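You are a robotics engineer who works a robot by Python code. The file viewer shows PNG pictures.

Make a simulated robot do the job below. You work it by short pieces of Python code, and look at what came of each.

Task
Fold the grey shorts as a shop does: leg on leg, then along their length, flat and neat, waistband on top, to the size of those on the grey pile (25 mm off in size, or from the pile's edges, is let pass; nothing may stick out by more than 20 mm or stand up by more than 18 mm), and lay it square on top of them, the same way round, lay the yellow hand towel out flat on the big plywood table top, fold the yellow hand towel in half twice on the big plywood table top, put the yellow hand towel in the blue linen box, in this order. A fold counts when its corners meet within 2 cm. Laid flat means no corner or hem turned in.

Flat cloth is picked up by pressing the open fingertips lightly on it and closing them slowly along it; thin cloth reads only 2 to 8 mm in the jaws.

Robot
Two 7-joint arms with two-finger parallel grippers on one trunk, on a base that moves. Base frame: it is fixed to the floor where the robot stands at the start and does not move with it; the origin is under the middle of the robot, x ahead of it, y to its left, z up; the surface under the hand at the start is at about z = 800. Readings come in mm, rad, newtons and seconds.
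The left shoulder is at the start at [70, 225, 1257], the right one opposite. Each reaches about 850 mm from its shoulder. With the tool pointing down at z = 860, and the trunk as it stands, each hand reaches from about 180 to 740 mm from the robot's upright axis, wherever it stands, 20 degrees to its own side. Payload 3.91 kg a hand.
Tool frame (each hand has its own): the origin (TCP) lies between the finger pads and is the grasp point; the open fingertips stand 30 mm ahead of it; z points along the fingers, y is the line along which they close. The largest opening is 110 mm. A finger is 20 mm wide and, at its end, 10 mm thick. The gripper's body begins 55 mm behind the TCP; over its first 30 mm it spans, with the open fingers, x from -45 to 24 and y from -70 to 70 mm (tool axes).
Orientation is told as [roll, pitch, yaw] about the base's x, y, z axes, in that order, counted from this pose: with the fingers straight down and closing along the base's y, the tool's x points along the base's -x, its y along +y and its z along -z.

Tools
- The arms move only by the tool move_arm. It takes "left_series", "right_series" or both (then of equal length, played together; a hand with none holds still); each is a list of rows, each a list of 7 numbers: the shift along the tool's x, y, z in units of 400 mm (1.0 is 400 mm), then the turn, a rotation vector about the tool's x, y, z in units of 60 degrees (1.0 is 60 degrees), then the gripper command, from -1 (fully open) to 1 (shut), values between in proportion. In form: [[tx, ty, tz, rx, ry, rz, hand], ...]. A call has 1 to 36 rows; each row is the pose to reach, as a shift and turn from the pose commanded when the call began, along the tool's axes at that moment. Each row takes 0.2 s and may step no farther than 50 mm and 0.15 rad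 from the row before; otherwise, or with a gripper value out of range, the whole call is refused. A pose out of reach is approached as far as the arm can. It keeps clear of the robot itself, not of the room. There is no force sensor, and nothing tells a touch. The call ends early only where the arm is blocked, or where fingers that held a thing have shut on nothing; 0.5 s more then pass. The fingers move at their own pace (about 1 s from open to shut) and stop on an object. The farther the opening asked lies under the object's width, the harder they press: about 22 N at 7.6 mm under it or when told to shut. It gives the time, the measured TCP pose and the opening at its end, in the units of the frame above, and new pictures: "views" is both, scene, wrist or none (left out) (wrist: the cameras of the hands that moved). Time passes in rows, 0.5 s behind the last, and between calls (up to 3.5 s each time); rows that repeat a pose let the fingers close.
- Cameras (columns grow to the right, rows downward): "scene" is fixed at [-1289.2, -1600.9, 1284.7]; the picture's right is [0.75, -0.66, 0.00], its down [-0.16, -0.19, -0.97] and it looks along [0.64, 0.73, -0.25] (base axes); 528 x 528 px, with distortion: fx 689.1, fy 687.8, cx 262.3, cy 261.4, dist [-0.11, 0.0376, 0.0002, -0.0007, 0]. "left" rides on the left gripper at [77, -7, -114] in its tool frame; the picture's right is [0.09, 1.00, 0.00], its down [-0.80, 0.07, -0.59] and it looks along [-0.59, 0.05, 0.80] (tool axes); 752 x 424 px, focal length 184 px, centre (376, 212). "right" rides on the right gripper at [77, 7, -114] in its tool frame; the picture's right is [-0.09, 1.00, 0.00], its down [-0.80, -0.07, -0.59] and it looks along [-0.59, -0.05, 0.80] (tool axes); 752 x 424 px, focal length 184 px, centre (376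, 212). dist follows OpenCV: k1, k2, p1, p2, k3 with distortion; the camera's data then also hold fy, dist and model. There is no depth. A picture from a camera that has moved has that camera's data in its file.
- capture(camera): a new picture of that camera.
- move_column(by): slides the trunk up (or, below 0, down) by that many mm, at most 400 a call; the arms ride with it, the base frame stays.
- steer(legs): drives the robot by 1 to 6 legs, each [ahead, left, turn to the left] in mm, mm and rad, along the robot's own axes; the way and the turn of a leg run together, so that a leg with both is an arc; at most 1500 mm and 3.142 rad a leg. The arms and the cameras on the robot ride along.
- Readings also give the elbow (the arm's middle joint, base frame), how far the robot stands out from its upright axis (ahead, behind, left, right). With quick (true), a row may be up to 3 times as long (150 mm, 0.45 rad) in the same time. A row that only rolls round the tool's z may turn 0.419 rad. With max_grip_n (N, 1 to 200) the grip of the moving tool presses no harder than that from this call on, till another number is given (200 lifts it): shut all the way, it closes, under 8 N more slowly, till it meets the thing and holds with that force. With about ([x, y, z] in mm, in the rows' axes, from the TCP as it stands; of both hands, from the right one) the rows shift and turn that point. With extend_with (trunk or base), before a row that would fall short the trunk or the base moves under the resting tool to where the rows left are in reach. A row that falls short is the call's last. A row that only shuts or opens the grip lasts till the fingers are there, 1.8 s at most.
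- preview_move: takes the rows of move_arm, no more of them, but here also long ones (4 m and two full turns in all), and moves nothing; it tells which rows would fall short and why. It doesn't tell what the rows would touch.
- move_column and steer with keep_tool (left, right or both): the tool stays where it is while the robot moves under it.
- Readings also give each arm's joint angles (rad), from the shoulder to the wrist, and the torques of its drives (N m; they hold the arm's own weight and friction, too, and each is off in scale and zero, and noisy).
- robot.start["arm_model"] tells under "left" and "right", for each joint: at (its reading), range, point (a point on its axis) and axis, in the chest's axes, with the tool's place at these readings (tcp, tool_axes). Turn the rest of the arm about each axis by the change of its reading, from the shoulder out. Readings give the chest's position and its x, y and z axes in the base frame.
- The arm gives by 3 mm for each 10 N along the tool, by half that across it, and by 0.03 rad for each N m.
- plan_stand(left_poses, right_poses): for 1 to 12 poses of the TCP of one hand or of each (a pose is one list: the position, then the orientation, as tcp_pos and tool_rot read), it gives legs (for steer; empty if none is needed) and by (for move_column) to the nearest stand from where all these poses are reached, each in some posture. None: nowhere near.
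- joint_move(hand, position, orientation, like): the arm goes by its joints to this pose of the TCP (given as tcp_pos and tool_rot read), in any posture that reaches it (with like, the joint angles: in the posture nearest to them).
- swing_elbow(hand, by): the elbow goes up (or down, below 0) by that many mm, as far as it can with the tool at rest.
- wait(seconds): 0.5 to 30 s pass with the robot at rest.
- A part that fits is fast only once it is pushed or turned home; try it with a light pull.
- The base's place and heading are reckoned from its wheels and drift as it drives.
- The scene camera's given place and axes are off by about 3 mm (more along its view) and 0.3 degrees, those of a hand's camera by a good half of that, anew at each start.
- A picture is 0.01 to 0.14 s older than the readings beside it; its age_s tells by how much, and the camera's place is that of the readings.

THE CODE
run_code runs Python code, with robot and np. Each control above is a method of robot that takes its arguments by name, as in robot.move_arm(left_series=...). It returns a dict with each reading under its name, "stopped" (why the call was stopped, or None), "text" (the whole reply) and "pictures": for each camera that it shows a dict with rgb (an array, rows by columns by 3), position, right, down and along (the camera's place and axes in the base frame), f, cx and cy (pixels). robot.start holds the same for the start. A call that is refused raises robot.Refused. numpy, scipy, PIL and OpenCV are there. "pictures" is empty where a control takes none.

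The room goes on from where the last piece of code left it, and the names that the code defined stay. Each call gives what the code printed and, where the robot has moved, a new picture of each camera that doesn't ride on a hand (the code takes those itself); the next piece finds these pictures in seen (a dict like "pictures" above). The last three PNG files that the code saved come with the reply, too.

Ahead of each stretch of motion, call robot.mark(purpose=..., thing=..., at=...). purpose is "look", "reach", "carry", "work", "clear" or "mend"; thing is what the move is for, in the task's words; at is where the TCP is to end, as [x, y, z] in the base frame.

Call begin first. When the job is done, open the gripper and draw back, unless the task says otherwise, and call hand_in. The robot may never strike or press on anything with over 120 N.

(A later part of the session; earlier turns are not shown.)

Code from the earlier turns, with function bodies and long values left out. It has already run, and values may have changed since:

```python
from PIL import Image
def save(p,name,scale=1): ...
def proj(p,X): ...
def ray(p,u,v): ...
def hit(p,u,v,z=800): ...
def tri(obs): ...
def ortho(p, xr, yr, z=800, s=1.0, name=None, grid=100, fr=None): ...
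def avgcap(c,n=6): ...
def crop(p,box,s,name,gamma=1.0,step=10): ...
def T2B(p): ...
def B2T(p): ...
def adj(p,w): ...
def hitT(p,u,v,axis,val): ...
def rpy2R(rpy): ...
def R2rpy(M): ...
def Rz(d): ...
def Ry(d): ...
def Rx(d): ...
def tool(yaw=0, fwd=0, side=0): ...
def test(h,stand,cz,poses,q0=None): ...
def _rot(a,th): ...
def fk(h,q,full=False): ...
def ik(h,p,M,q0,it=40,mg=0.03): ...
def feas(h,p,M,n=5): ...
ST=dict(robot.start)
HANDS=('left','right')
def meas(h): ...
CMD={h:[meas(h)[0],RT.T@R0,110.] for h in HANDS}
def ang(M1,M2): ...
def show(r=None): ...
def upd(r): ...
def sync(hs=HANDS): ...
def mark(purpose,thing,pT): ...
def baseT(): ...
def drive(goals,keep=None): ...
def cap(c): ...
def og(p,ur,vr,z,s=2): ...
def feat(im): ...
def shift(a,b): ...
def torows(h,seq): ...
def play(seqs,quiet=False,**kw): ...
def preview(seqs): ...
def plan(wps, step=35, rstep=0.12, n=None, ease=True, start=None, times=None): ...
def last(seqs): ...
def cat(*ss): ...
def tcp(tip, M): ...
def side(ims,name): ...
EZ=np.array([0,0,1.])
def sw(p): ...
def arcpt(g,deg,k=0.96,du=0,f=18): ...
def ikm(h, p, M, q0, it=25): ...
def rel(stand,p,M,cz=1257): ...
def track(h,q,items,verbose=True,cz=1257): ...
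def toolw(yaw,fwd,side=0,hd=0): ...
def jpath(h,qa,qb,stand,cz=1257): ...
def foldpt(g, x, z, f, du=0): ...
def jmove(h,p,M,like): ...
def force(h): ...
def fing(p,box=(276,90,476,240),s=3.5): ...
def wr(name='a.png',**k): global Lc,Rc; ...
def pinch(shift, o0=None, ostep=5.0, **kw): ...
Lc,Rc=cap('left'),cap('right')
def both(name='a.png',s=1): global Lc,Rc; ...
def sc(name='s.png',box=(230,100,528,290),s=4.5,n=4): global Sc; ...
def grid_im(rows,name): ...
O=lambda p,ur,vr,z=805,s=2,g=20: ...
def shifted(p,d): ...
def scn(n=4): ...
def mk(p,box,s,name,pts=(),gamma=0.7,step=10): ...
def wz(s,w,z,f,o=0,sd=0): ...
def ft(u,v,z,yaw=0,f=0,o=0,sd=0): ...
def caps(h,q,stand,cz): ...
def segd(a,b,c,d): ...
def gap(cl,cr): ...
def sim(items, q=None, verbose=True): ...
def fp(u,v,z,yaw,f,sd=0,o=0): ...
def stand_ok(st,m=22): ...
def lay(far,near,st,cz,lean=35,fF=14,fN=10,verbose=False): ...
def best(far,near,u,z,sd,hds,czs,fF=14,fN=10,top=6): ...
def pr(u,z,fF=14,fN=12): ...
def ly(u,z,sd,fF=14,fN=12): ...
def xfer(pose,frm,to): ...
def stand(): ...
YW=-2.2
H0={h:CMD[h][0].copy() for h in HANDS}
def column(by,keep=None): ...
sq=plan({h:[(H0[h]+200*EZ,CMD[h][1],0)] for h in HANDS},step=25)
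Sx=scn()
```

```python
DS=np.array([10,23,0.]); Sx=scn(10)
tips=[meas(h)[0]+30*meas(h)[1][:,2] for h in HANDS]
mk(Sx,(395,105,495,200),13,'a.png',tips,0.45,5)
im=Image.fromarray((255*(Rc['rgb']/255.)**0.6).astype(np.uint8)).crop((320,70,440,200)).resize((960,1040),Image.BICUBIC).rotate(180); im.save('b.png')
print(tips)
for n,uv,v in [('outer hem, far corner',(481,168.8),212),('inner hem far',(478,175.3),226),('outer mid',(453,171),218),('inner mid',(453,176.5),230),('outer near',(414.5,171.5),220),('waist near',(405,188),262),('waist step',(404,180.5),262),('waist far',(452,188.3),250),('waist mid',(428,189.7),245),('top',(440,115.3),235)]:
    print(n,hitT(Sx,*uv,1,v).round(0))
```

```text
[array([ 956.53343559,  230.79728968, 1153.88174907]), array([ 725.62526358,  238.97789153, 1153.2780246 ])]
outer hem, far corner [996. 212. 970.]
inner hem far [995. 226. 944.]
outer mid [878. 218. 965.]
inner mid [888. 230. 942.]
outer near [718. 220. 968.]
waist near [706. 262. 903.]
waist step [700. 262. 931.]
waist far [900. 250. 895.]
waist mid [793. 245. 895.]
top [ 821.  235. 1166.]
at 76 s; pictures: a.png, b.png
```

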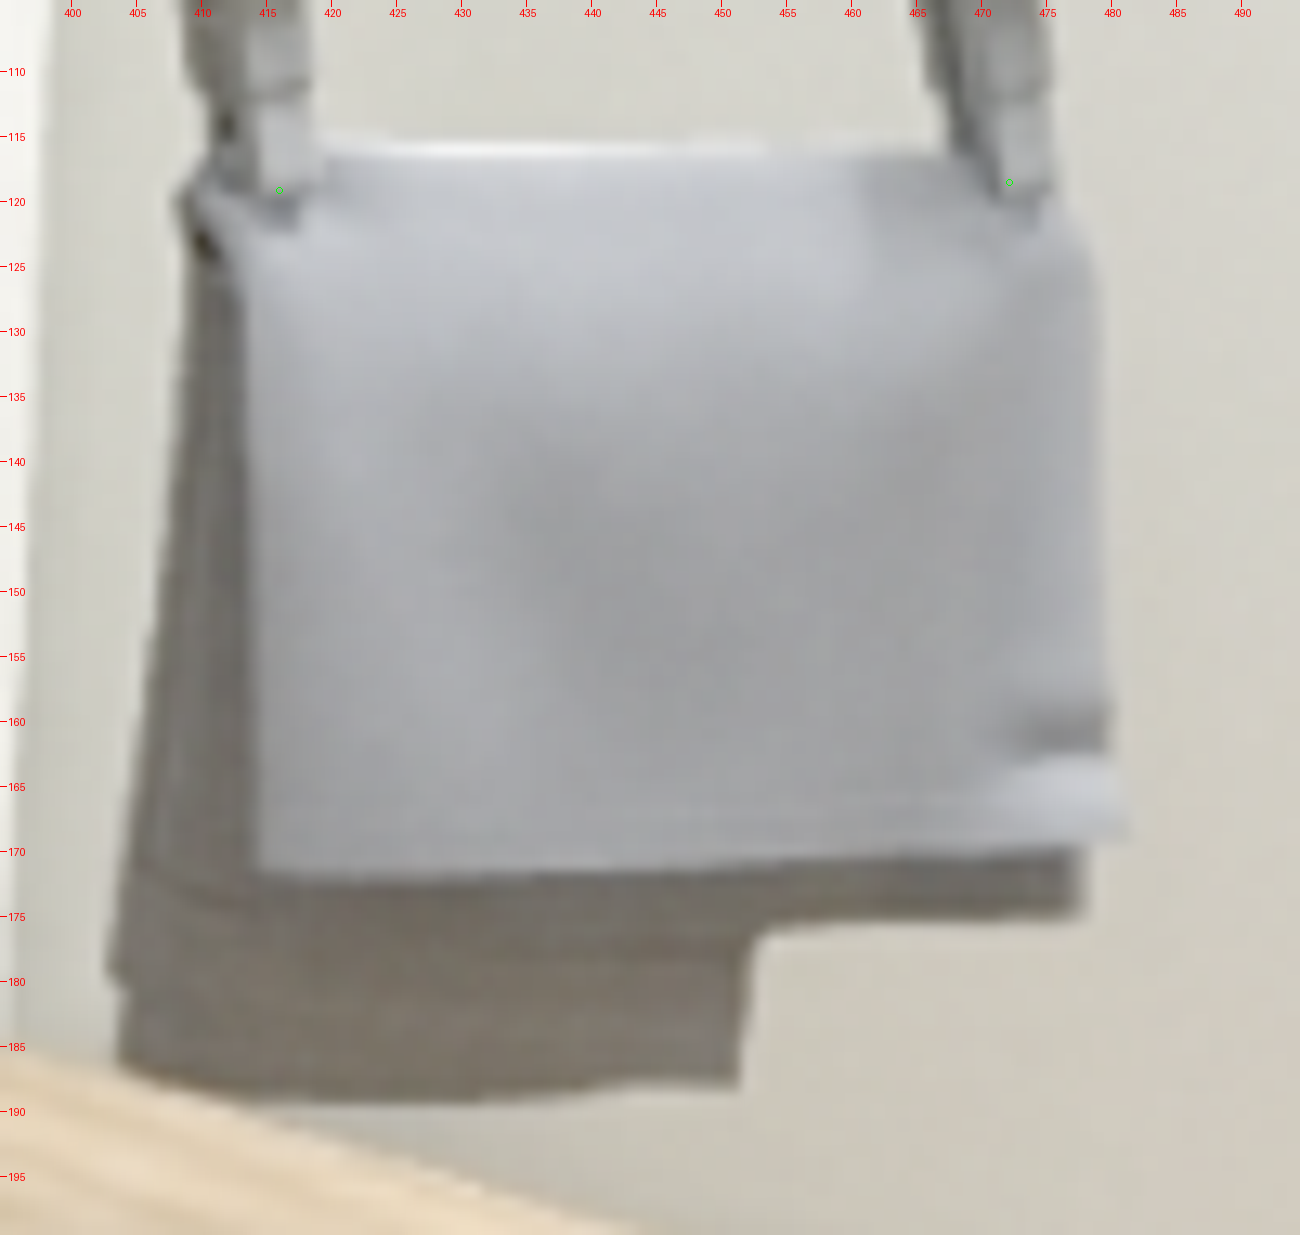

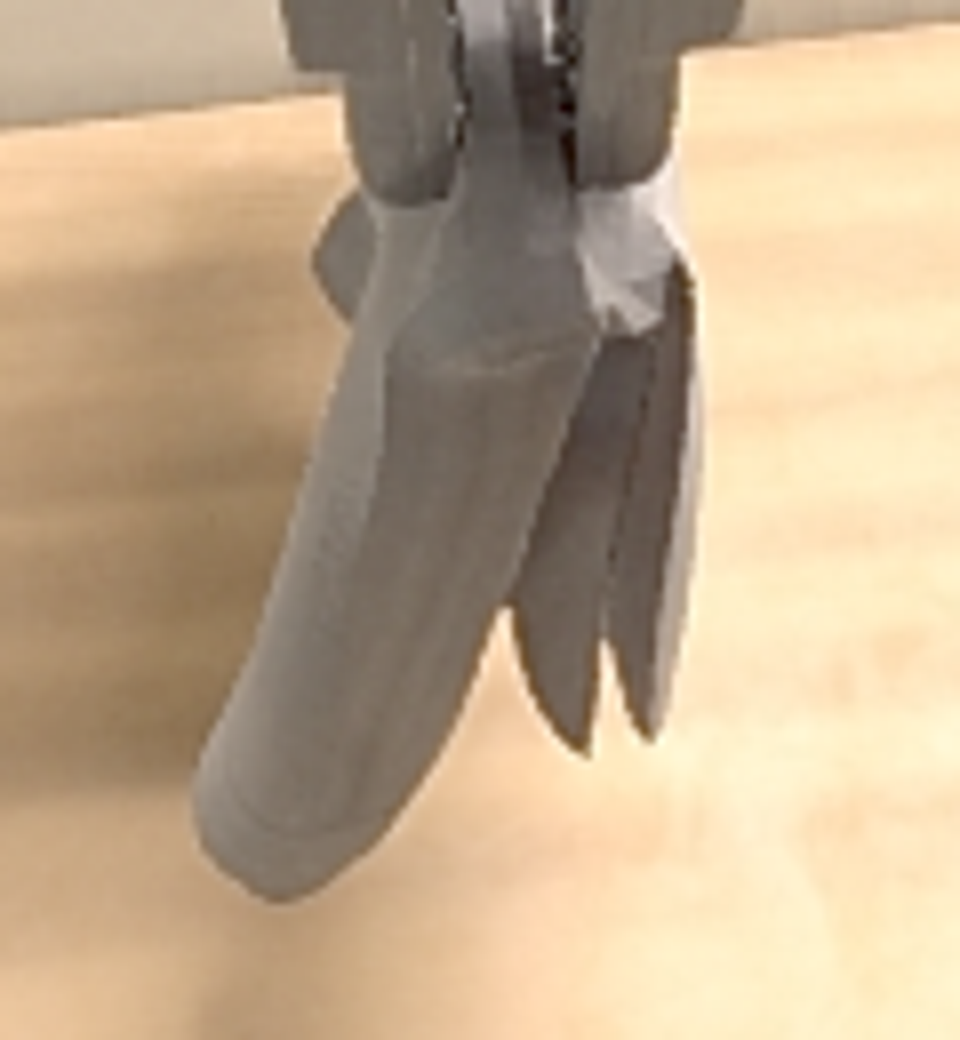

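```python
st=stand(); print(st)
def pk(du,v,z,sd=0,yaw=YW,fF=14,fN=12):
    c=np.array([841+du,v]); d=np.array([np.cos(np.radians(yaw)),np.sin(np.radians(yaw))])*115.6
    return {'left':fp(*(c+d),z,yaw,fF,sd),'right':fp(*(c-d),z,yaw,fN,sd)}
out=[]
for yaw in (-2,8,18):
  for du in (-140,-100,-60,-20):
    for v0 in (0,40,80,120):
      for cz in (1300,1400):
        n=np.array([-np.sin(np.radians(yaw)),np.cos(np.radians(yaw))])
        it=[(st,cz,pk(du+n[0]*s,v0+n[1]*s,z,0,yaw)) for s,z in ((0,1075),(120,950),(240,828))]+[(st,cz,pk(du+n[0]*60,v0+n[1]*60,812,0,yaw))]
        r=sim(it,None,False); out.append((min(r[0],r[1]/250),yaw,du,v0,cz,r[:2]))
out.sort(key=lambda x:-x[0])
for o in out[:12]: print(o[1:])
```

```text
(np.float64(281.07823058451015), np.float64(356.6803727309381), np.float64(-30.8007369627843))
(-2, -60, 80, 1300, (np.float64(0.14), 68))
(8, -20, 120, 1400, (np.float64(0.12), 69))
(-2, -100, 80, 1400, (np.float64(0.11), 69))
(-2, -60, 80, 1400, (np.float64(0.09), 68))
(8, -60, 80, 1400, (np.float64(0.09), 69))
(-2, -140, 40, 1400, (np.float64(0.08), 69))
(-2, -100, 40, 1300, (np.float64(0.08), 69))
(8, -20, 120, 1300, (np.float64(0.08), 69))
(-2, -100, 120, 1400, (np.float64(0.07), 69))
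(-2, -60, 120, 1400, (np.float64(0.07), 69))
(-2, -100, 80, 1300, (np.float64(0.06), 69))
(-2, -60, 120, 1300, (np.float64(0.06), 69))
at 76 s; pictures: none, as the robot has not moved
```

```python
ps=[robot.capture(camera='scene')['pictures']['scene']['rgb'].astype(float) for _ in range(40)]
av=np.mean(ps,0); g=av.mean(2)
def enh(g,box,lo,hi,s):
    a=np.clip((g[box[1]:box[3],box[0]:box[2]]-lo)/(hi-lo),0,1); return Image.fromarray((a*255).astype(np.uint8)).resize(((box[2]-box[0])*s,(box[3]-box[1])*s),Image.BICUBIC)
enh(g,(398,150,488,196),45,85,15).save('a.png')
for x in (408,412,418,425,435,445,460,475): print(x,np.round(g[168:191,x-1:x+2].mean(1)).astype(int))
```

```text
408 [ 43  43  43  42  40  40  43  43  41  42  43  43  42  41  41  42  42  44
  41  37  66 148 172]
412 [ 39  38  38  38  39  37  33  39  42  40  41  42  42  43  41  41  41  42
  43  40  37  74 147]
418 [ 84  82  83  80  54  37  37  38  39  38  38  40  40  41  44  43  43  43
  45  42  40  56 115]
425 [ 95  91  92  89  59  34  34  35  35  37  38  39  39  40  44  45  43  42
  43  42  39  48 118]
435 [100  99 100  96  48  37  39  38  40  38  37  41  41  41  44  46  46  43
  42  42  40  70 128]
445 [ 99  98 100  87  40  37  38  38  39  35  36  42  42  43  45  46  48  48
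  48  50  89 146 142]
460 [ 91  92  83  46  41  41  37  47 125 149 146 146 146 146 146 147 146 146
 146 145 145 145 146]
475 [127 111  60  38  40  40  39  66 134 153 151 151 151 150 150 150 149 149
 149 149 150 149 149]
at 76 s; pictures: a.png
```

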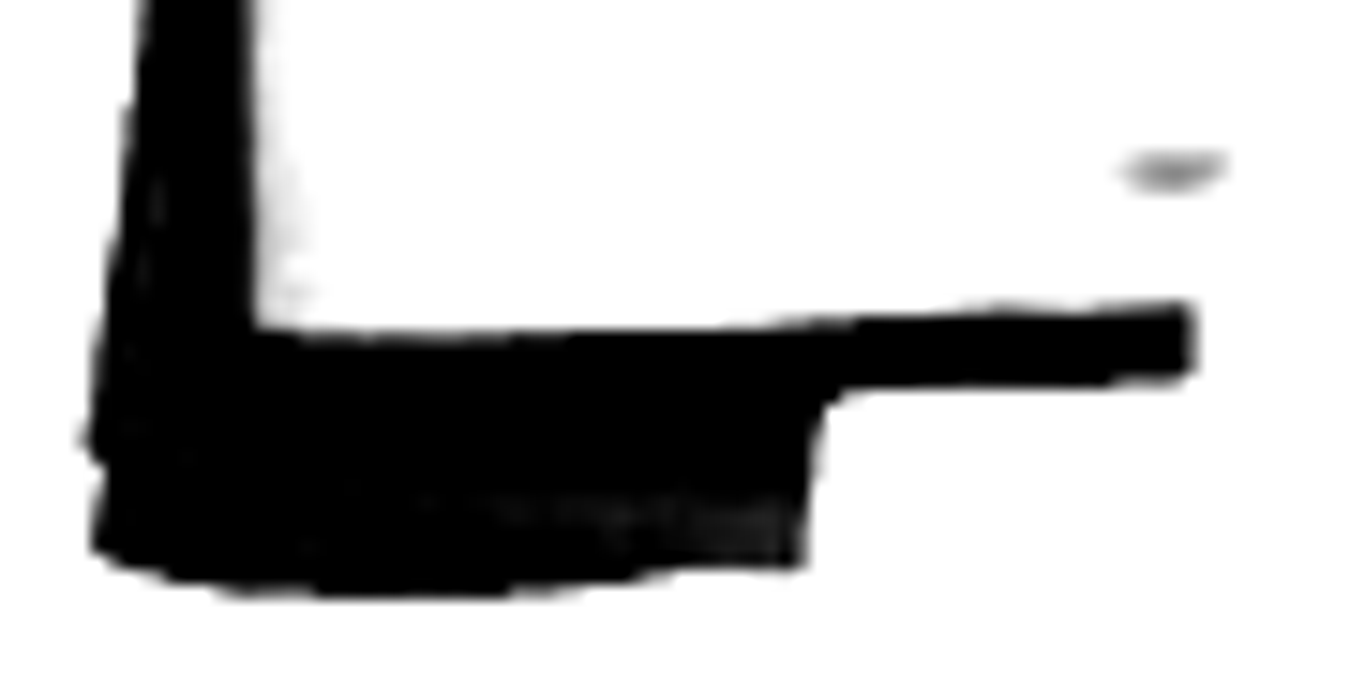

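```python
def simdrive(goals,pts_rel):
    u,v,hd=stand(); p=np.array([u,v]); a=np.radians(hd)
    for gu,gv,gh in goals:
        d=Rz(-np.degrees(a))[:2,:2]@(np.array([gu,gv])-p); da=np.radians(gh)-a
        if abs(da)>1e-3: s,c=np.sin(da)/da,(1-np.cos(da))/da; d=np.linalg.solve(np.array([[s,-c],[c,s]]),d)
        for k in range(8):
            p=p+Rz(np.degrees(a+da/16))[:2,:2]@d/8; a+=da/8; Rb=Rz(np.degrees(a))[:2,:2]
            print(p.round(0),round(np.degrees(a)),stand_ok((*p,np.degrees(a)),10),[(Rb@x+p).round(0).tolist() for x in pts_rel])
def relxy(p): u,v,hd=stand(); return Rz(-hd)[:2,:2]@(np.array(p[:2])-[u,v])
simdrive([(-55,190,61)],[relxy(t) for t in tips]+[relxy(B2T(ST['left_elbow']))])
```

```text
[230. 369.] -19 True [[917.0, 380.0], [689.0, 342.0], [664.0, 595.0]]
[178. 371.] -8 True [[849.0, 519.0], [633.0, 436.0], [558.0, 678.0]]
[126. 363.] 4 True [[755.0, 641.0], [560.0, 517.0], [438.0, 740.0]]
[ 77. 344.] 15 True [[638.0, 742.0], [471.0, 582.0], [307.0, 775.0]]
[ 33. 317.] 27 True [[503.0, 818.0], [372.0, 628.0], [173.0, 785.0]]
[ -5. 281.] 38 True [[356.0, 865.0], [265.0, 653.0], [39.0, 767.0]]
[-35. 238.] 50 True [[203.0, 882.0], [156.0, 656.0], [-89.0, 723.0]]
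[-56. 190.] 61 True [[49.0, 869.0], [48.0, 638.0], [-205.0, 655.0]]
at 76 s; pictures: none, as the robot has not moved
```

```python
mark('carry','grey shorts',[48,638,1183])
drive([(-55,190,61)])
both('b.png'); Sx=scn(); mk(Sx,(100,60,330,235),6,'s.png',[],0.7)
grid_im([[O(Rc,(-330,420),(560,1020),828,1.3,50),O(Lc,(-330,420),(560,1020),828,1.3,50)]],'a.png')
```

```text
[[-410.4060087608958, -81.85679680692581, 1.602225115757845]]
t 80.3 stopped: None | base T [-41.6 184. ] 61.6 chest z 1405.7
  left [  56.6  854.6 1183.2] err [-2.1 -0.8  1.6] [-0.1 -0.3  0. ] open 4.8 q [ 1.84  0.51 -1.92  1.23 -1.35  0.06  2.78] elb [-196.  644. 1471.]
  right [  58.8  624.9 1183.2] err [-1.1 -0.9  1.8] [ 0.2 -0.1  0.1] open 4.2 q [ 1.87 -0.05 -1.75  1.58 -1.28  0.1   2.73] elb [ 294.  407. 1491.]
at 82 s; pictures: scene, b.png, s.png, a.png
```

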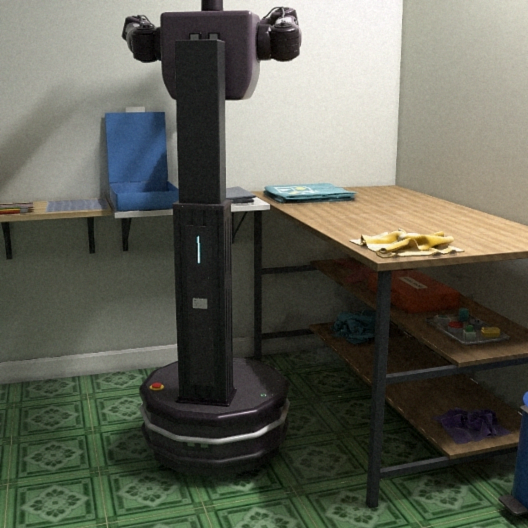

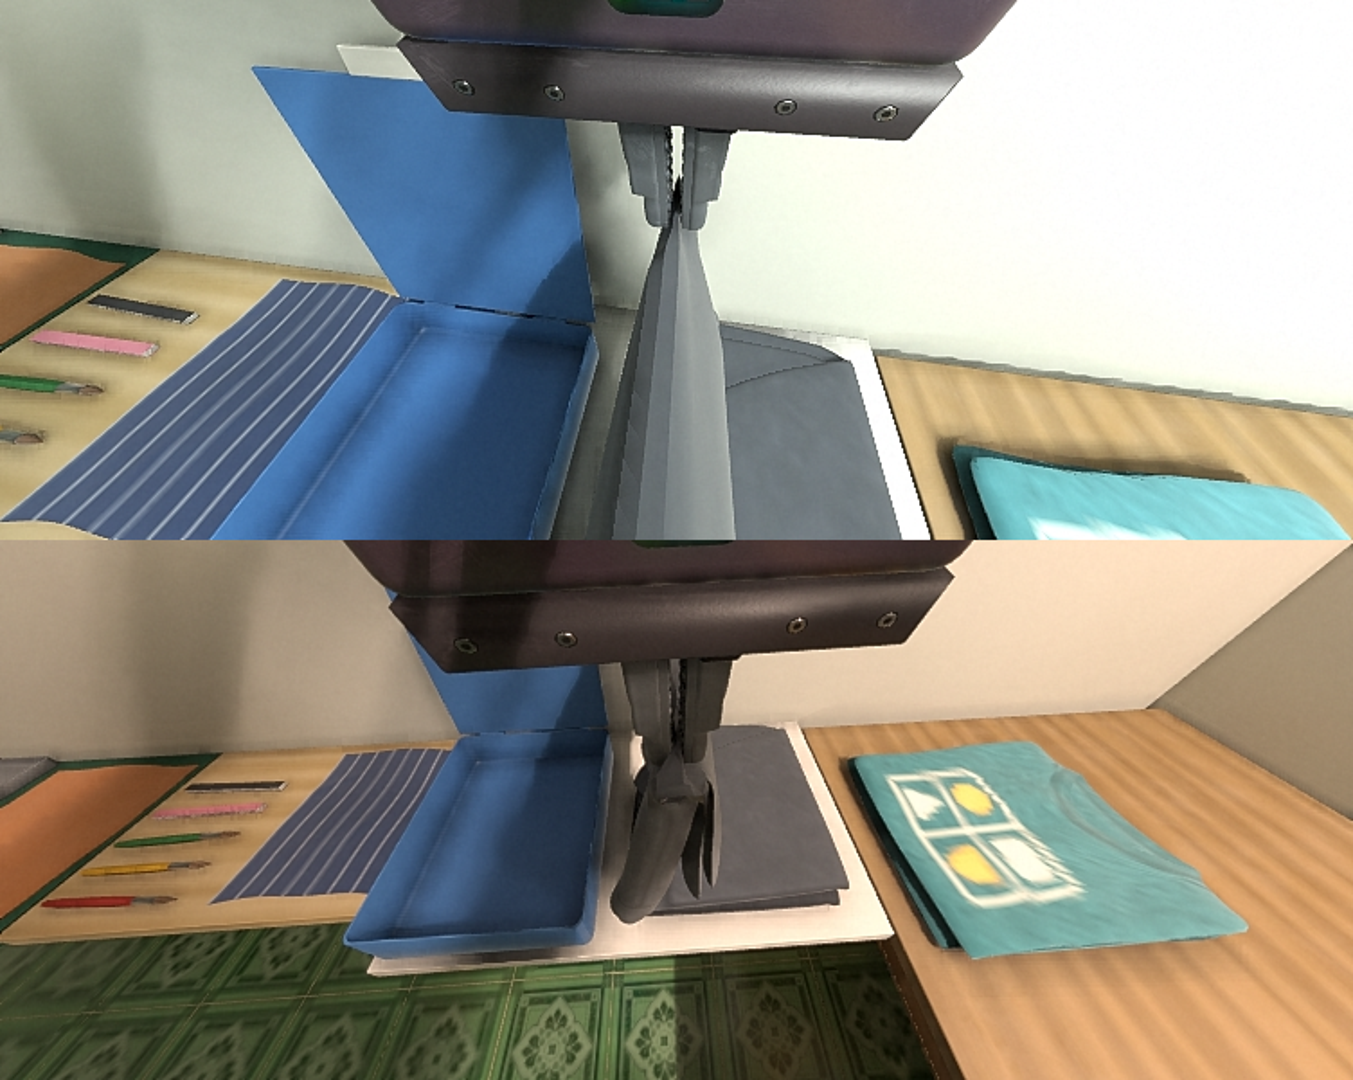

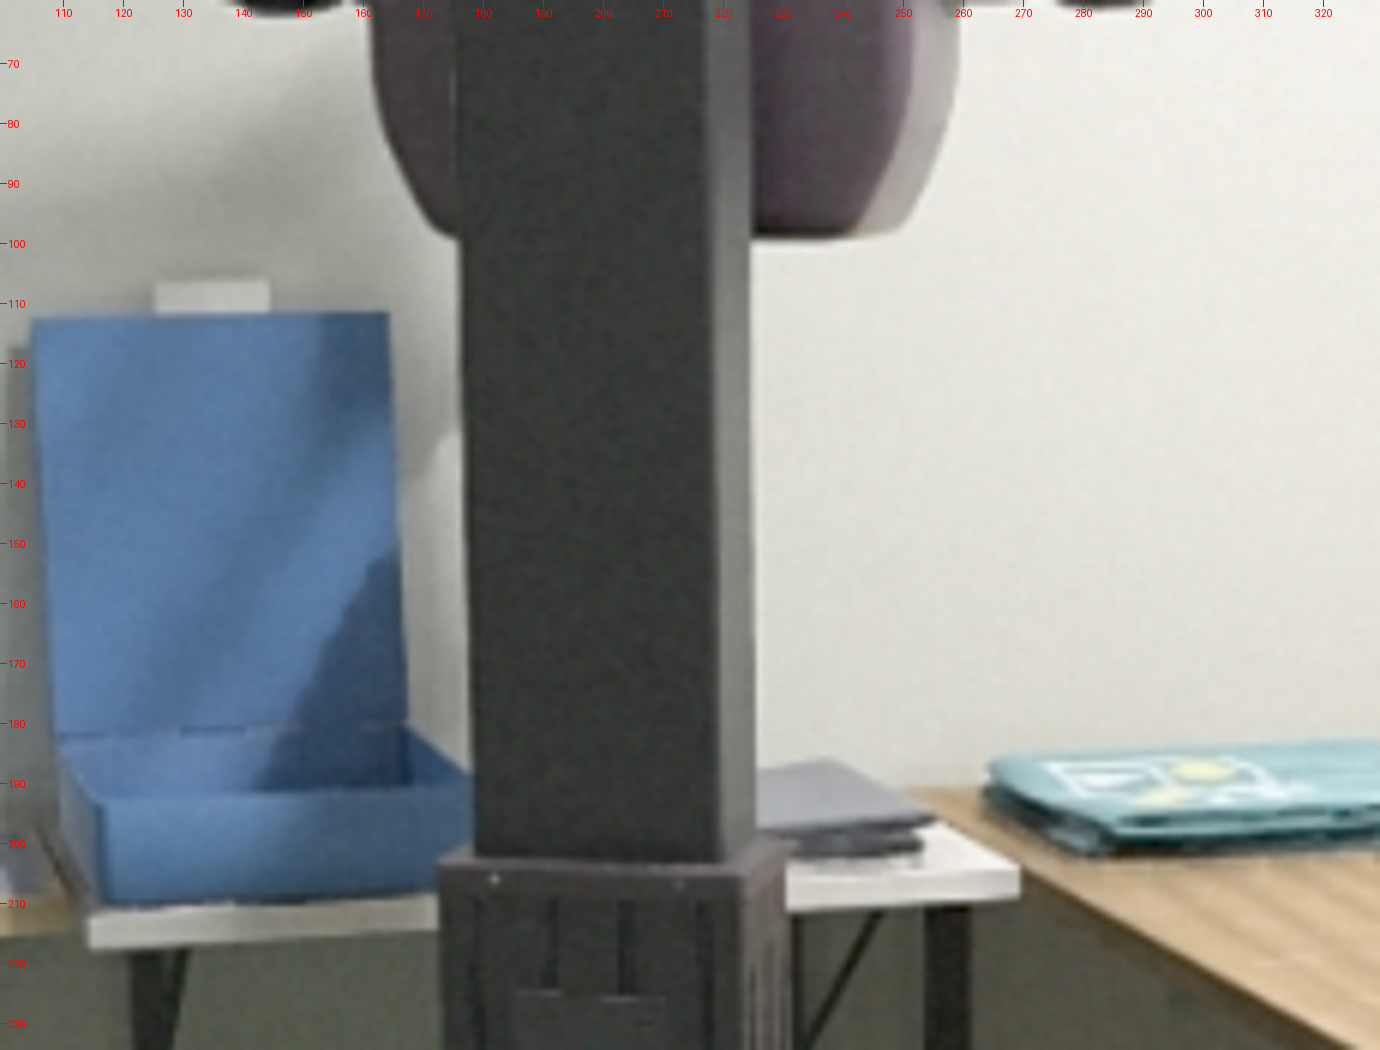

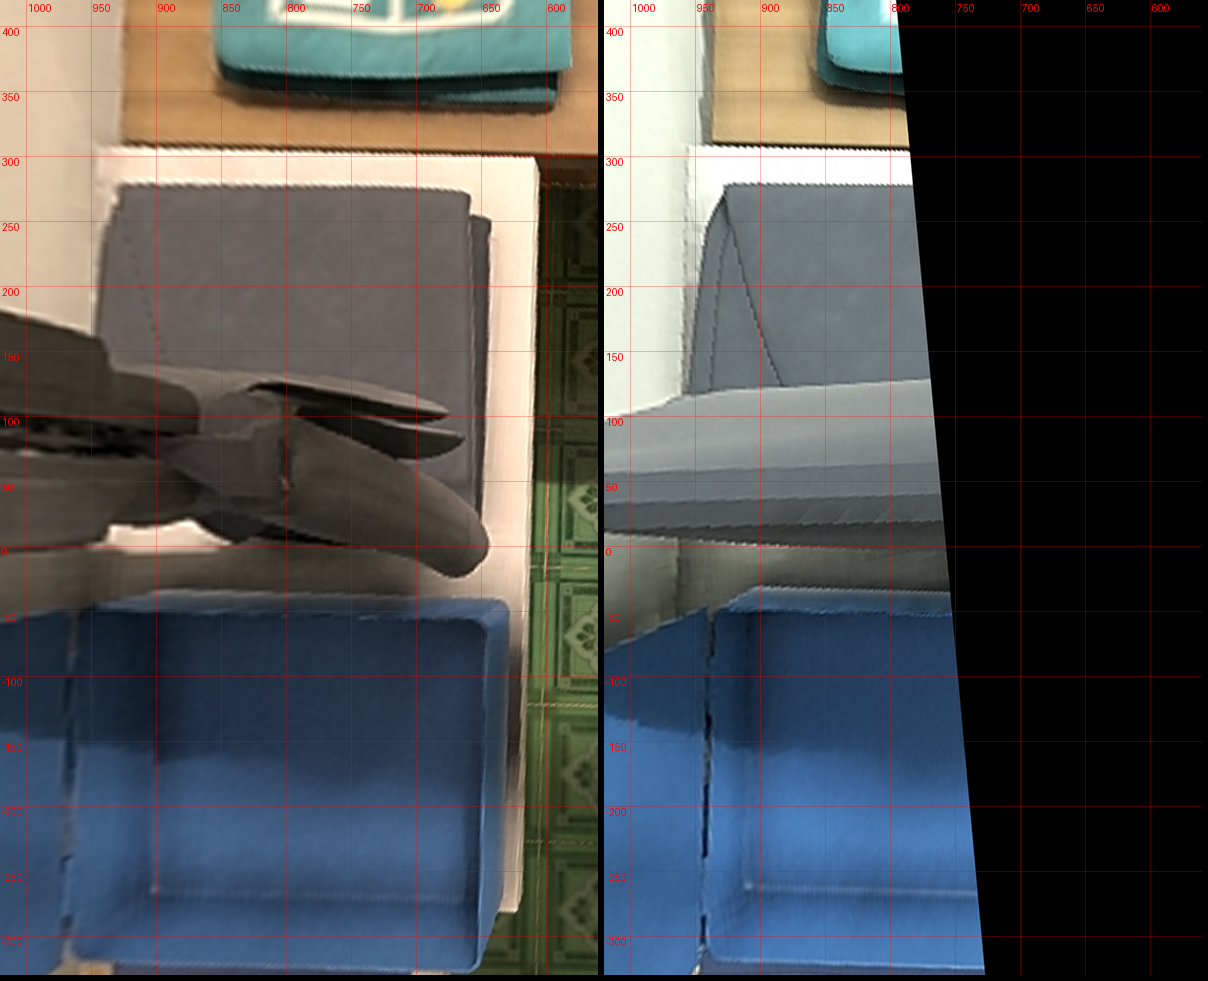

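```python
R5,L5=avgcap('right',4),avgcap('left',4)
def zoom(p,box,s,g=0.6):
    return Image.fromarray((255*(p['rgb']/255.)**g).astype(np.uint8)).crop(box).resize((int((box[2]-box[0])*s),int((box[3]-box[1])*s)),Image.BICUBIC).rotate(180)
zoom(R5,(320,70,440,200),8).save('a.png')
zoom(L5,(300,0,460,220),5).save('b.png')
r=robot.wait(seconds=0.5); upd(r); show()
```

```text
t 84.3 stopped: None | base T [-41.6 184. ] 61.5 chest z 1405.7
  left [  55.9  853.5 1183.9] err [-2.8 -2.   2.3] [ 0.  -0.3  0.1] open 4.8 q [ 1.84  0.51 -1.92  1.23 -1.35  0.06  2.78] elb [-196.  644. 1471.]
  right [  58.2  624.3 1183.3] err [-1.7 -1.5  1.9] [ 0.2 -0.1  0.1] open 4.2 q [ 1.87 -0.05 -1.75  1.58 -1.28  0.1   2.73] elb [ 294.  407. 1491.]
at 84 s; pictures: scene, a.png, b.png
```

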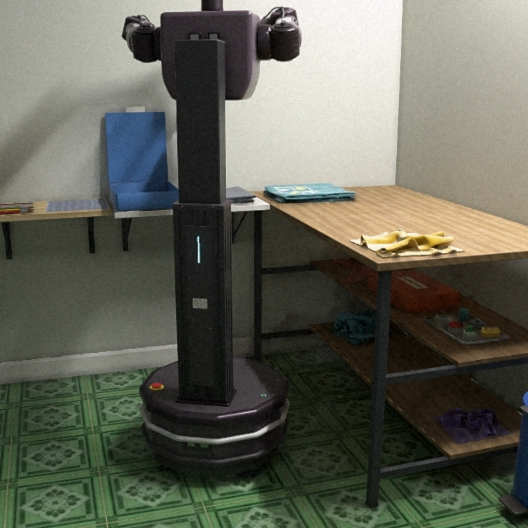

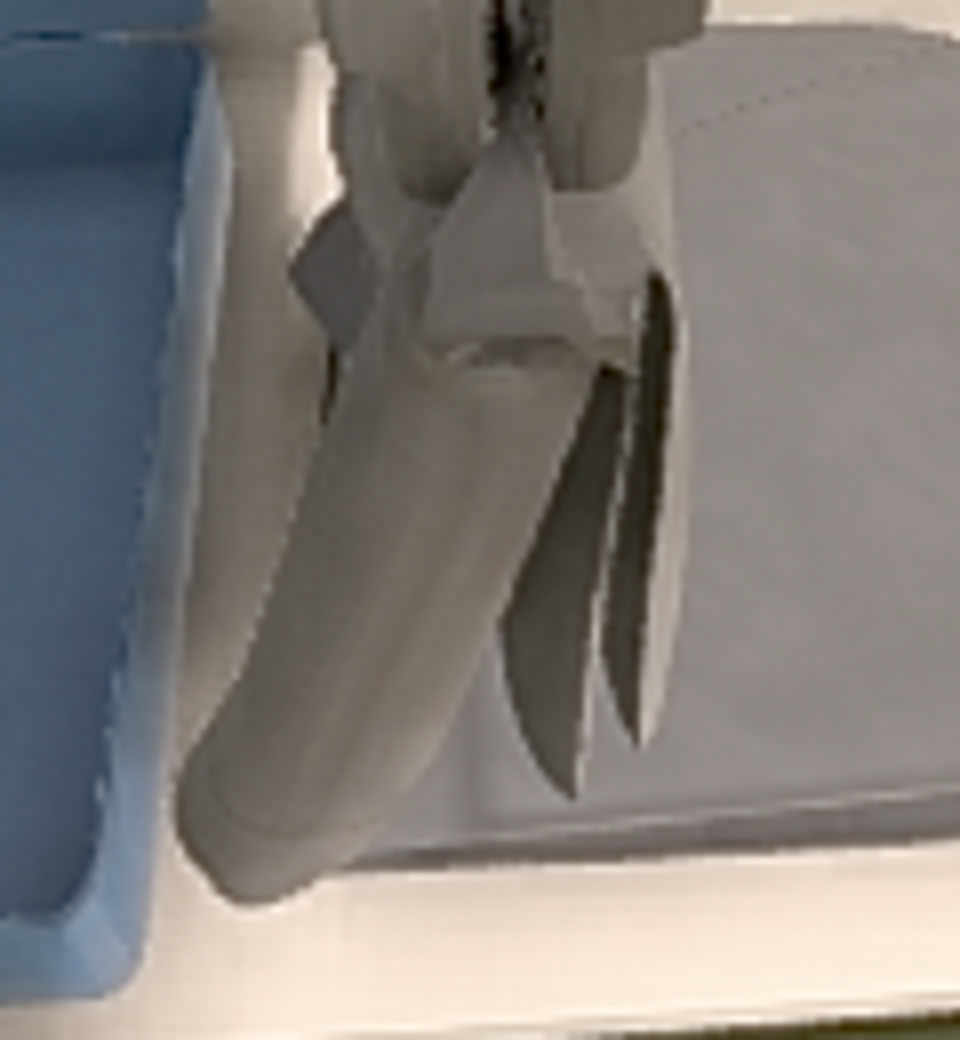

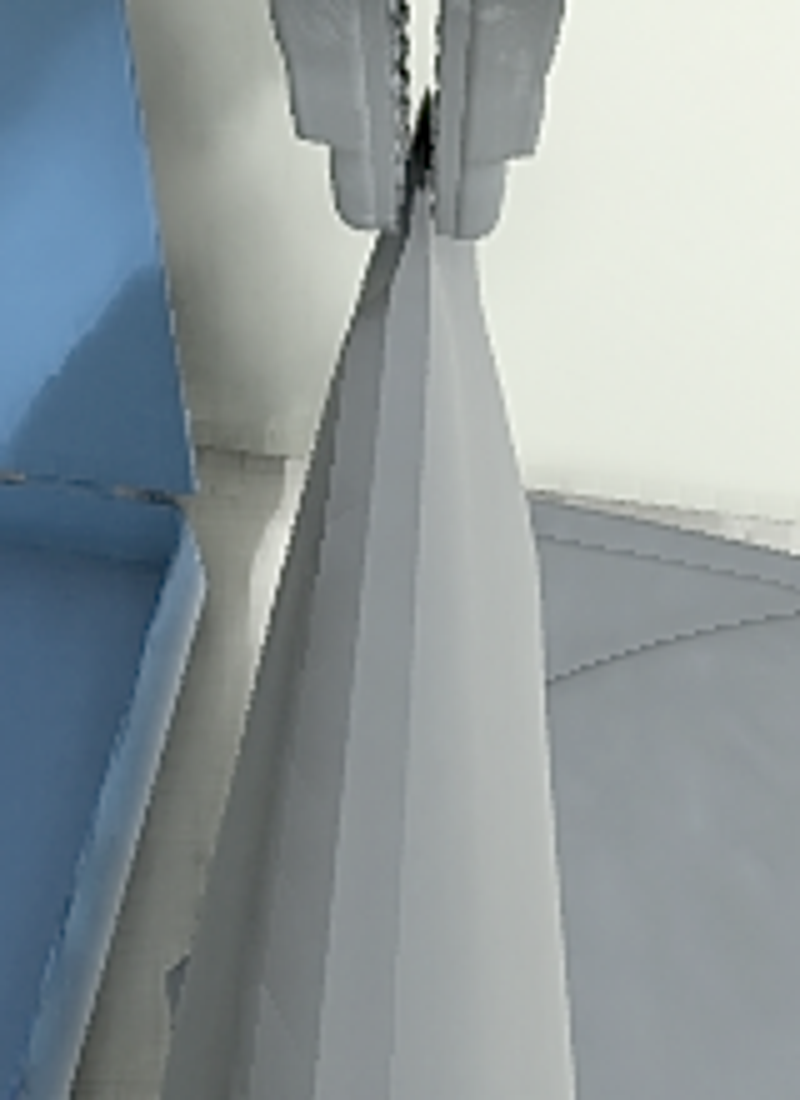

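```python
tips=[meas(h)[0]+30*meas(h)[1][:,2] for h in HANDS]
simdrive([(110,290,-20)],[relxy(t) for t in tips]+[relxy(B2T(ST['left_elbow']))])
```

```text
[-33. 208.] 51 True [[183.0, 857.0], [144.0, 630.0], [-104.0, 687.0]]
[-21. 230.] 41 True [[306.0, 830.0], [228.0, 614.0], [-6.0, 714.0]]
[ -5. 249.] 31 True [[424.0, 782.0], [308.0, 583.0], [96.0, 723.0]]
[ 15. 265.] 21 True [[530.0, 714.0], [382.0, 538.0], [198.0, 714.0]]
[ 36. 278.] 11 True [[624.0, 629.0], [446.0, 482.0], [296.0, 687.0]]
[ 60. 286.] 0 True [[700.0, 528.0], [499.0, 415.0], [388.0, 643.0]]
[ 85. 290.] -10 True [[758.0, 415.0], [540.0, 339.0], [471.0, 584.0]]
[110. 290.] -20 True [[794.0, 294.0], [567.0, 257.0], [542.0, 511.0]]
at 84 s; pictures: none, as the robot has not moved
```

```python
mark('mend','grey shorts',[567,257,1183])
drive([(110,290,-20)])
both('b.png'); Sx=scn(8)
tips=[meas(h)[0]+30*meas(h)[1][:,2] for h in HANDS]
mk(Sx,(330,90,500,235),8,'s.png',tips,0.5)
grid_im([[O(Rc,(280,1080),(-380,700),802,0.65,50),O(Lc,(280,1080),(-380,700),802,0.65,50)]],'a.png')
```

```text
[[195.38441882466623, 49.50650096529926, -1.4224915783575618]]
t 88.4 stopped: None | base T [115.5 294.5] -18.1 chest z 1405.7
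  left [ 795.1  314.4 1184.1] err [-2.5  2.4  2.3] [-0.3 -0.1  0.1] open 4.4 q [ 1.84  0.51 -1.92  1.23 -1.35  0.06  2.78] elb [ 545.  526. 1471.]
  right [ 569.6  272.2 1183.4] err [-1.7  1.4  1.9] [-0.1 -0.2  0.1] open 4.2 q [ 1.87 -0.06 -1.75  1.58 -1.28  0.1   2.73] elb [3.970e+02 1.000e+00 1.491e+03]
at 90 s; pictures: scene, b.png, s.png, a.png
```

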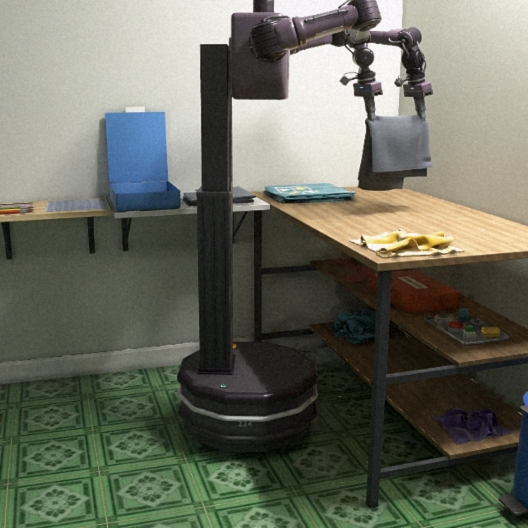

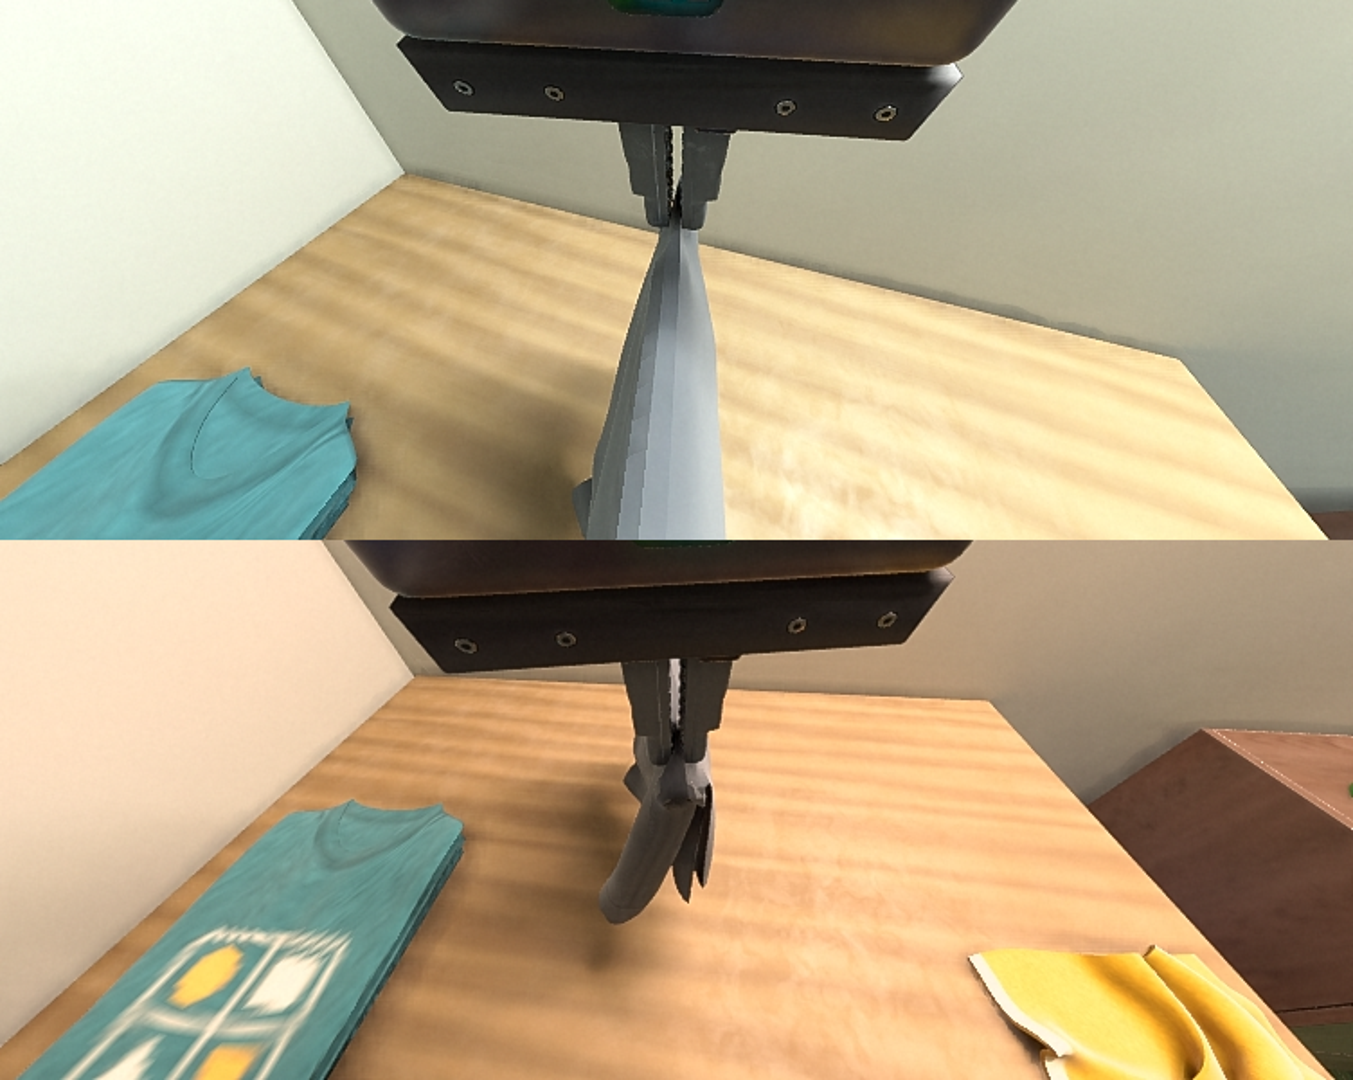

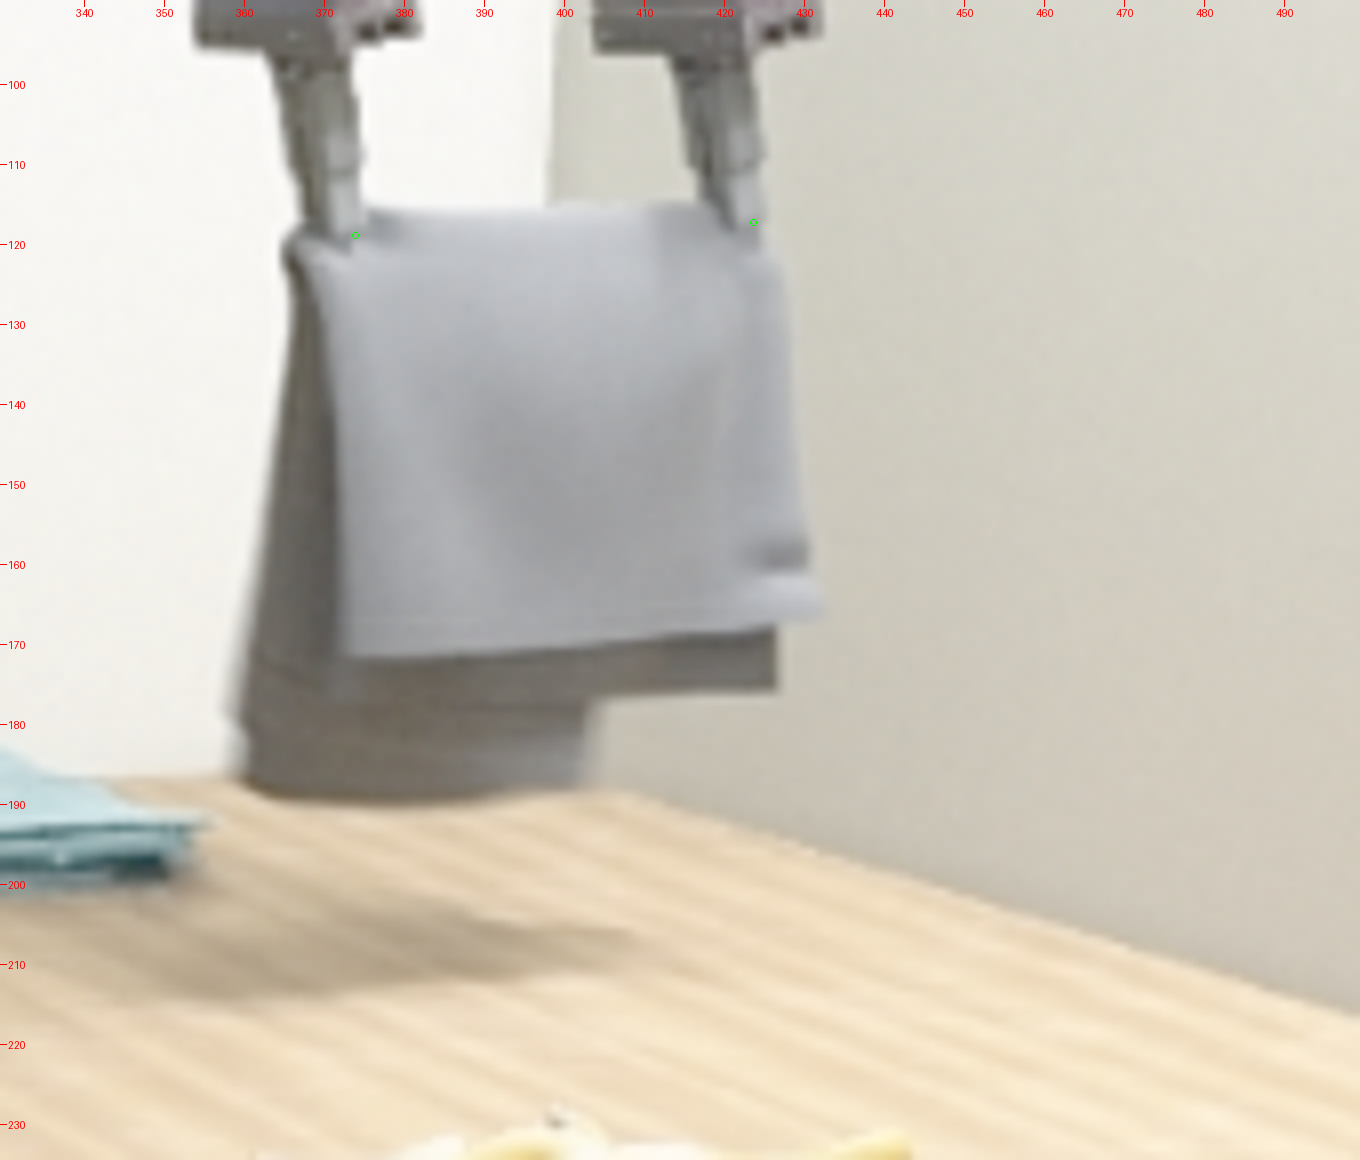

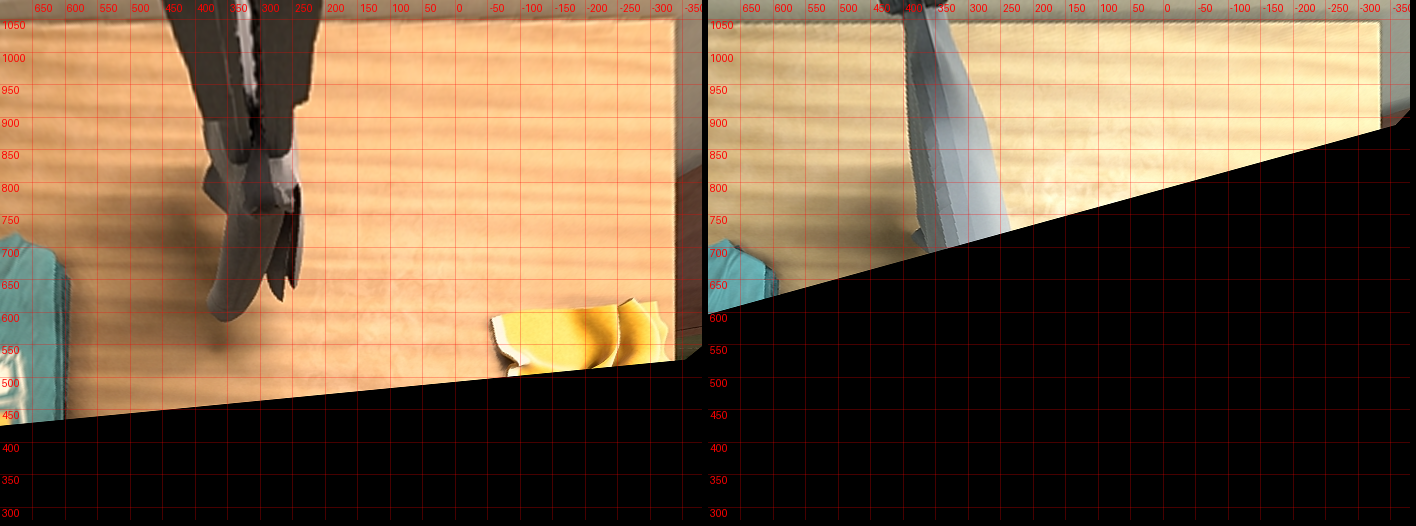

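```python
st=stand(); Y2=np.degrees(np.arctan2(*(tips[0]-tips[1])[1::-1])); cen=(tips[0]+tips[1])/2; print(Y2,cen,np.linalg.norm(tips[0]-tips[1]))
def pk(c,z,yaw,sd=0,fF=14,fN=12,half=115.6):
    d=np.array([np.cos(np.radians(yaw)),np.sin(np.radians(yaw))])*half
    return {'left':fp(*(c+d),z,yaw,fF,sd),'right':fp(*(c-d),z,yaw,fN,sd)}
out=[]
for yaw in (5,10.5,16):
  e=np.array([np.cos(np.radians(yaw)),np.sin(np.radians(yaw))]); n=np.array([-e[1],e[0]])
  for a in (-110,-80,-50,-20):
    for b in (-230,-200,-170,-140):
      for cz in (1330,1400):
        c0=cen[:2]+a*e+b*n
        it=[(st,cz,pk(c0+n*s,z,yaw)) for s,z in ((0,1070),(80,1035),(180,935),(285,828))]+[(st,cz,pk(c0+n*110,812,yaw))]
        r=sim(it,None,False); out.append((min(r[0],r[1]/250),yaw,a,b,cz,r[:2]))
out.sort(key=lambda x:-x[0])
for o in out[:8]: print(o[1:])
```

```text
10.553731459844217 [ 689.13988652  294.4095438  1154.55568205] 230.4434457652361
(5, -80, -200, 1400, (np.float64(0.13), 69))
(5, -110, -200, 1400, (np.float64(0.12), 69))
(5, -80, -200, 1330, (np.float64(0.12), 69))
(10.5, -80, -170, 1400, (np.float64(0.12), 69))
(16, -80, -170, 1400, (np.float64(0.1), 69))
(5, -110, -170, 1400, (np.float64(0.09), 69))
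(10.5, -110, -200, 1400, (np.float64(0.09), 69))
(10.5, -80, -140, 1400, (np.float64(0.08), 69))
at 90 s; pictures: none, as the robot has not moved
```

```python
Y3=7; e3=np.array([np.cos(np.radians(Y3)),np.sin(np.radians(Y3))]); n3=np.array([-e3[1],e3[0]]); c0=cen[:2]-80*e3-190*n3
ws=[pk(c0-5*n3,1090,Y3)]+[pk(c0+n3*s,z,Y3) for s,z in ((20,1062),(75,1036),(175,936),(283,826))]
w={h:[x[h] for x in ws] for h in HANDS}
s1=plan({h:w[h][:1] for h in HANDS},step=30); s2=plan({h:w[h][1:] for h in HANDS},step=22,start=last(s1))
sq=cat(s1,s2); print(len(sq['left'])); preview(sq)
```

```text
31
preview: right hand would fall short: row 31 (row 31: the arm would meet the robot's body; short by 8.0 mm and 0.0 rad; another posture of the arm reaches the last pose; with extend_with the robot looks for a place from which the rows are in reach)
at 92 s; pictures: scene
```

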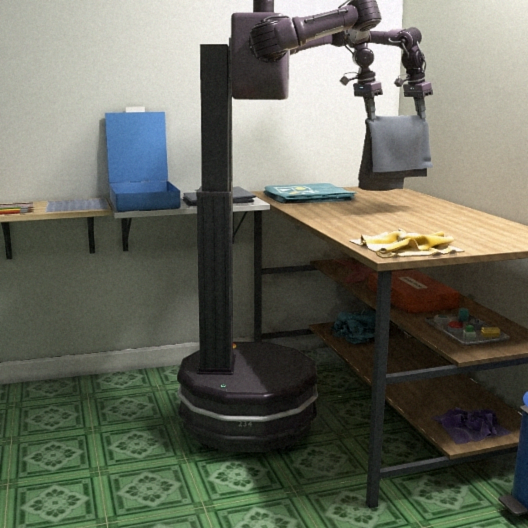

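```python
def mkstroke(a,b):
    c0=cen[:2]+a*e3+b*n3
    ws=[pk(c0-5*n3,1090,Y3)]+[pk(c0+n3*s,z,Y3) for s,z in ((20,1062),(75,1036),(175,936),(283,826))]
    w={h:[x[h] for x in ws] for h in HANDS}
    s1=plan({h:w[h][:1] for h in HANDS},step=30); s2=plan({h:w[h][1:] for h in HANDS},step=22,start=last(s1))
    return c0,cat(s1,s2)
for a,b in ((-65,-215),(-75,-235),(-50,-205),(-60,-240)):
    c0,sq=mkstroke(a,b); ext=pk(c0+n3*330,805,Y3)
    print(a,b); preview(cat(sq,{h:[ext[h]] for h in HANDS}))
```

```text
-65 -215
preview: right hand would fall short: row 33 (row 33: the arm would meet the robot's body; short by 43.0 mm and 0.0 rad; no clear posture reaches the last pose from here; it does with the base 71.0 mm ahead and 71.0 to the left; it does with the tool turned by [0.244, -0.07, 0.052] rad about the base axes; with extend_with the robot looks for a place from which the rows are in reach)
-75 -235
preview: left hand would fall short: row 10, 11, 12, 13 (row 10: the arm would meet the robot's body; short by 15.0 mm and 0.0 rad; another posture of the arm reaches the last pose; with extend_with the robot looks for a place from which the rows are in reach)
right hand would fall short: row 34 (row 34: the arm would meet the robot's body; short by 20.0 mm and 0.0 rad; the last pose is in reach with the trunk moved by -50.0 mm; with extend_with the robot looks for a place from which the rows are in reach)
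-50 -205
preview: right hand would fall short: row 32, 33 (row 32: the arm would meet the robot's body; short by 11.0 mm and 0.0 rad; no clear posture reaches the last pose from here; it does with the base 71.0 mm ahead and 71.0 to the left; it does with the tool turned by [0.122, -0.227, 0.035] rad about the base axes; with extend_with the robot looks for a place from which the rows are in reach)
-60 -240
preview: left hand would fall short: row 9, 10, 11, 12, 13, 14 (row 9: the arm would meet the robot's body; short by 10.0 mm and 0.0 rad; another posture of the arm reaches the last pose; with extend_with the robot looks for a place from which the rows are in reach)
right hand would fall short: row 34 (row 34: the arm would meet the robot's body; short by 25.0 mm and 0.0 rad; the last pose is in reach with the trunk moved by -50.0 mm; with extend_with the robot looks for a place from which the rows are in reach)
at 92 s; pictures: scene
```

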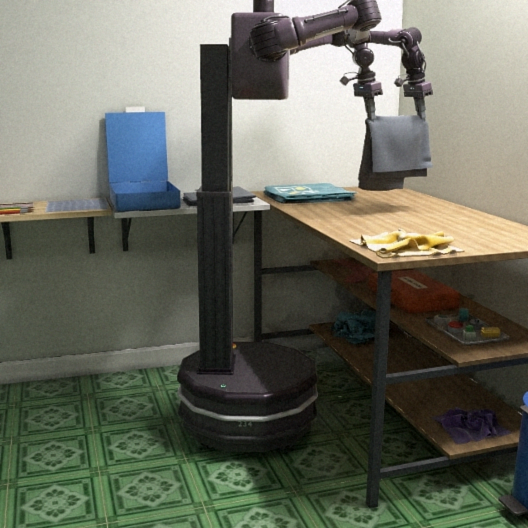

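```python
c0,sq=mkstroke(-65,-215)
mark('mend','grey shorts',sq['right'][-1][0])
play(sq)
both('b.png'); Sx=scn(); mk(Sx,(300,150,470,250),8,'s.png',[],0.6)
grid_im([[O(Rc,(420,860),(0,480),812,1.5,20),O(Lc,(420,860),(0,480),812,1.5,20)]],'a.png')
```

```text
t 99.5 stopped: None | base T [115.5 294.5] -18.1 chest z 1405.7
  left [720.6 368.  857.2] err [-3.3  0.8  2.1] [-0.5 -0.   0.2] open 4.4 q [ 1.18  0.56 -1.97  1.13 -0.76 -0.27  2.61] elb [ 528.  545. 1299.]
  right [494.7 339.7 857.4] err [-0.7  0.6  2.1] [-0.1 -0.3  0.3] open 4.2 q [ 0.97 -0.26 -1.95  1.06 -0.94 -0.57  2.39] elb [ 364.   75. 1239.]
at 100 s; pictures: scene, b.png, s.png, a.png
```

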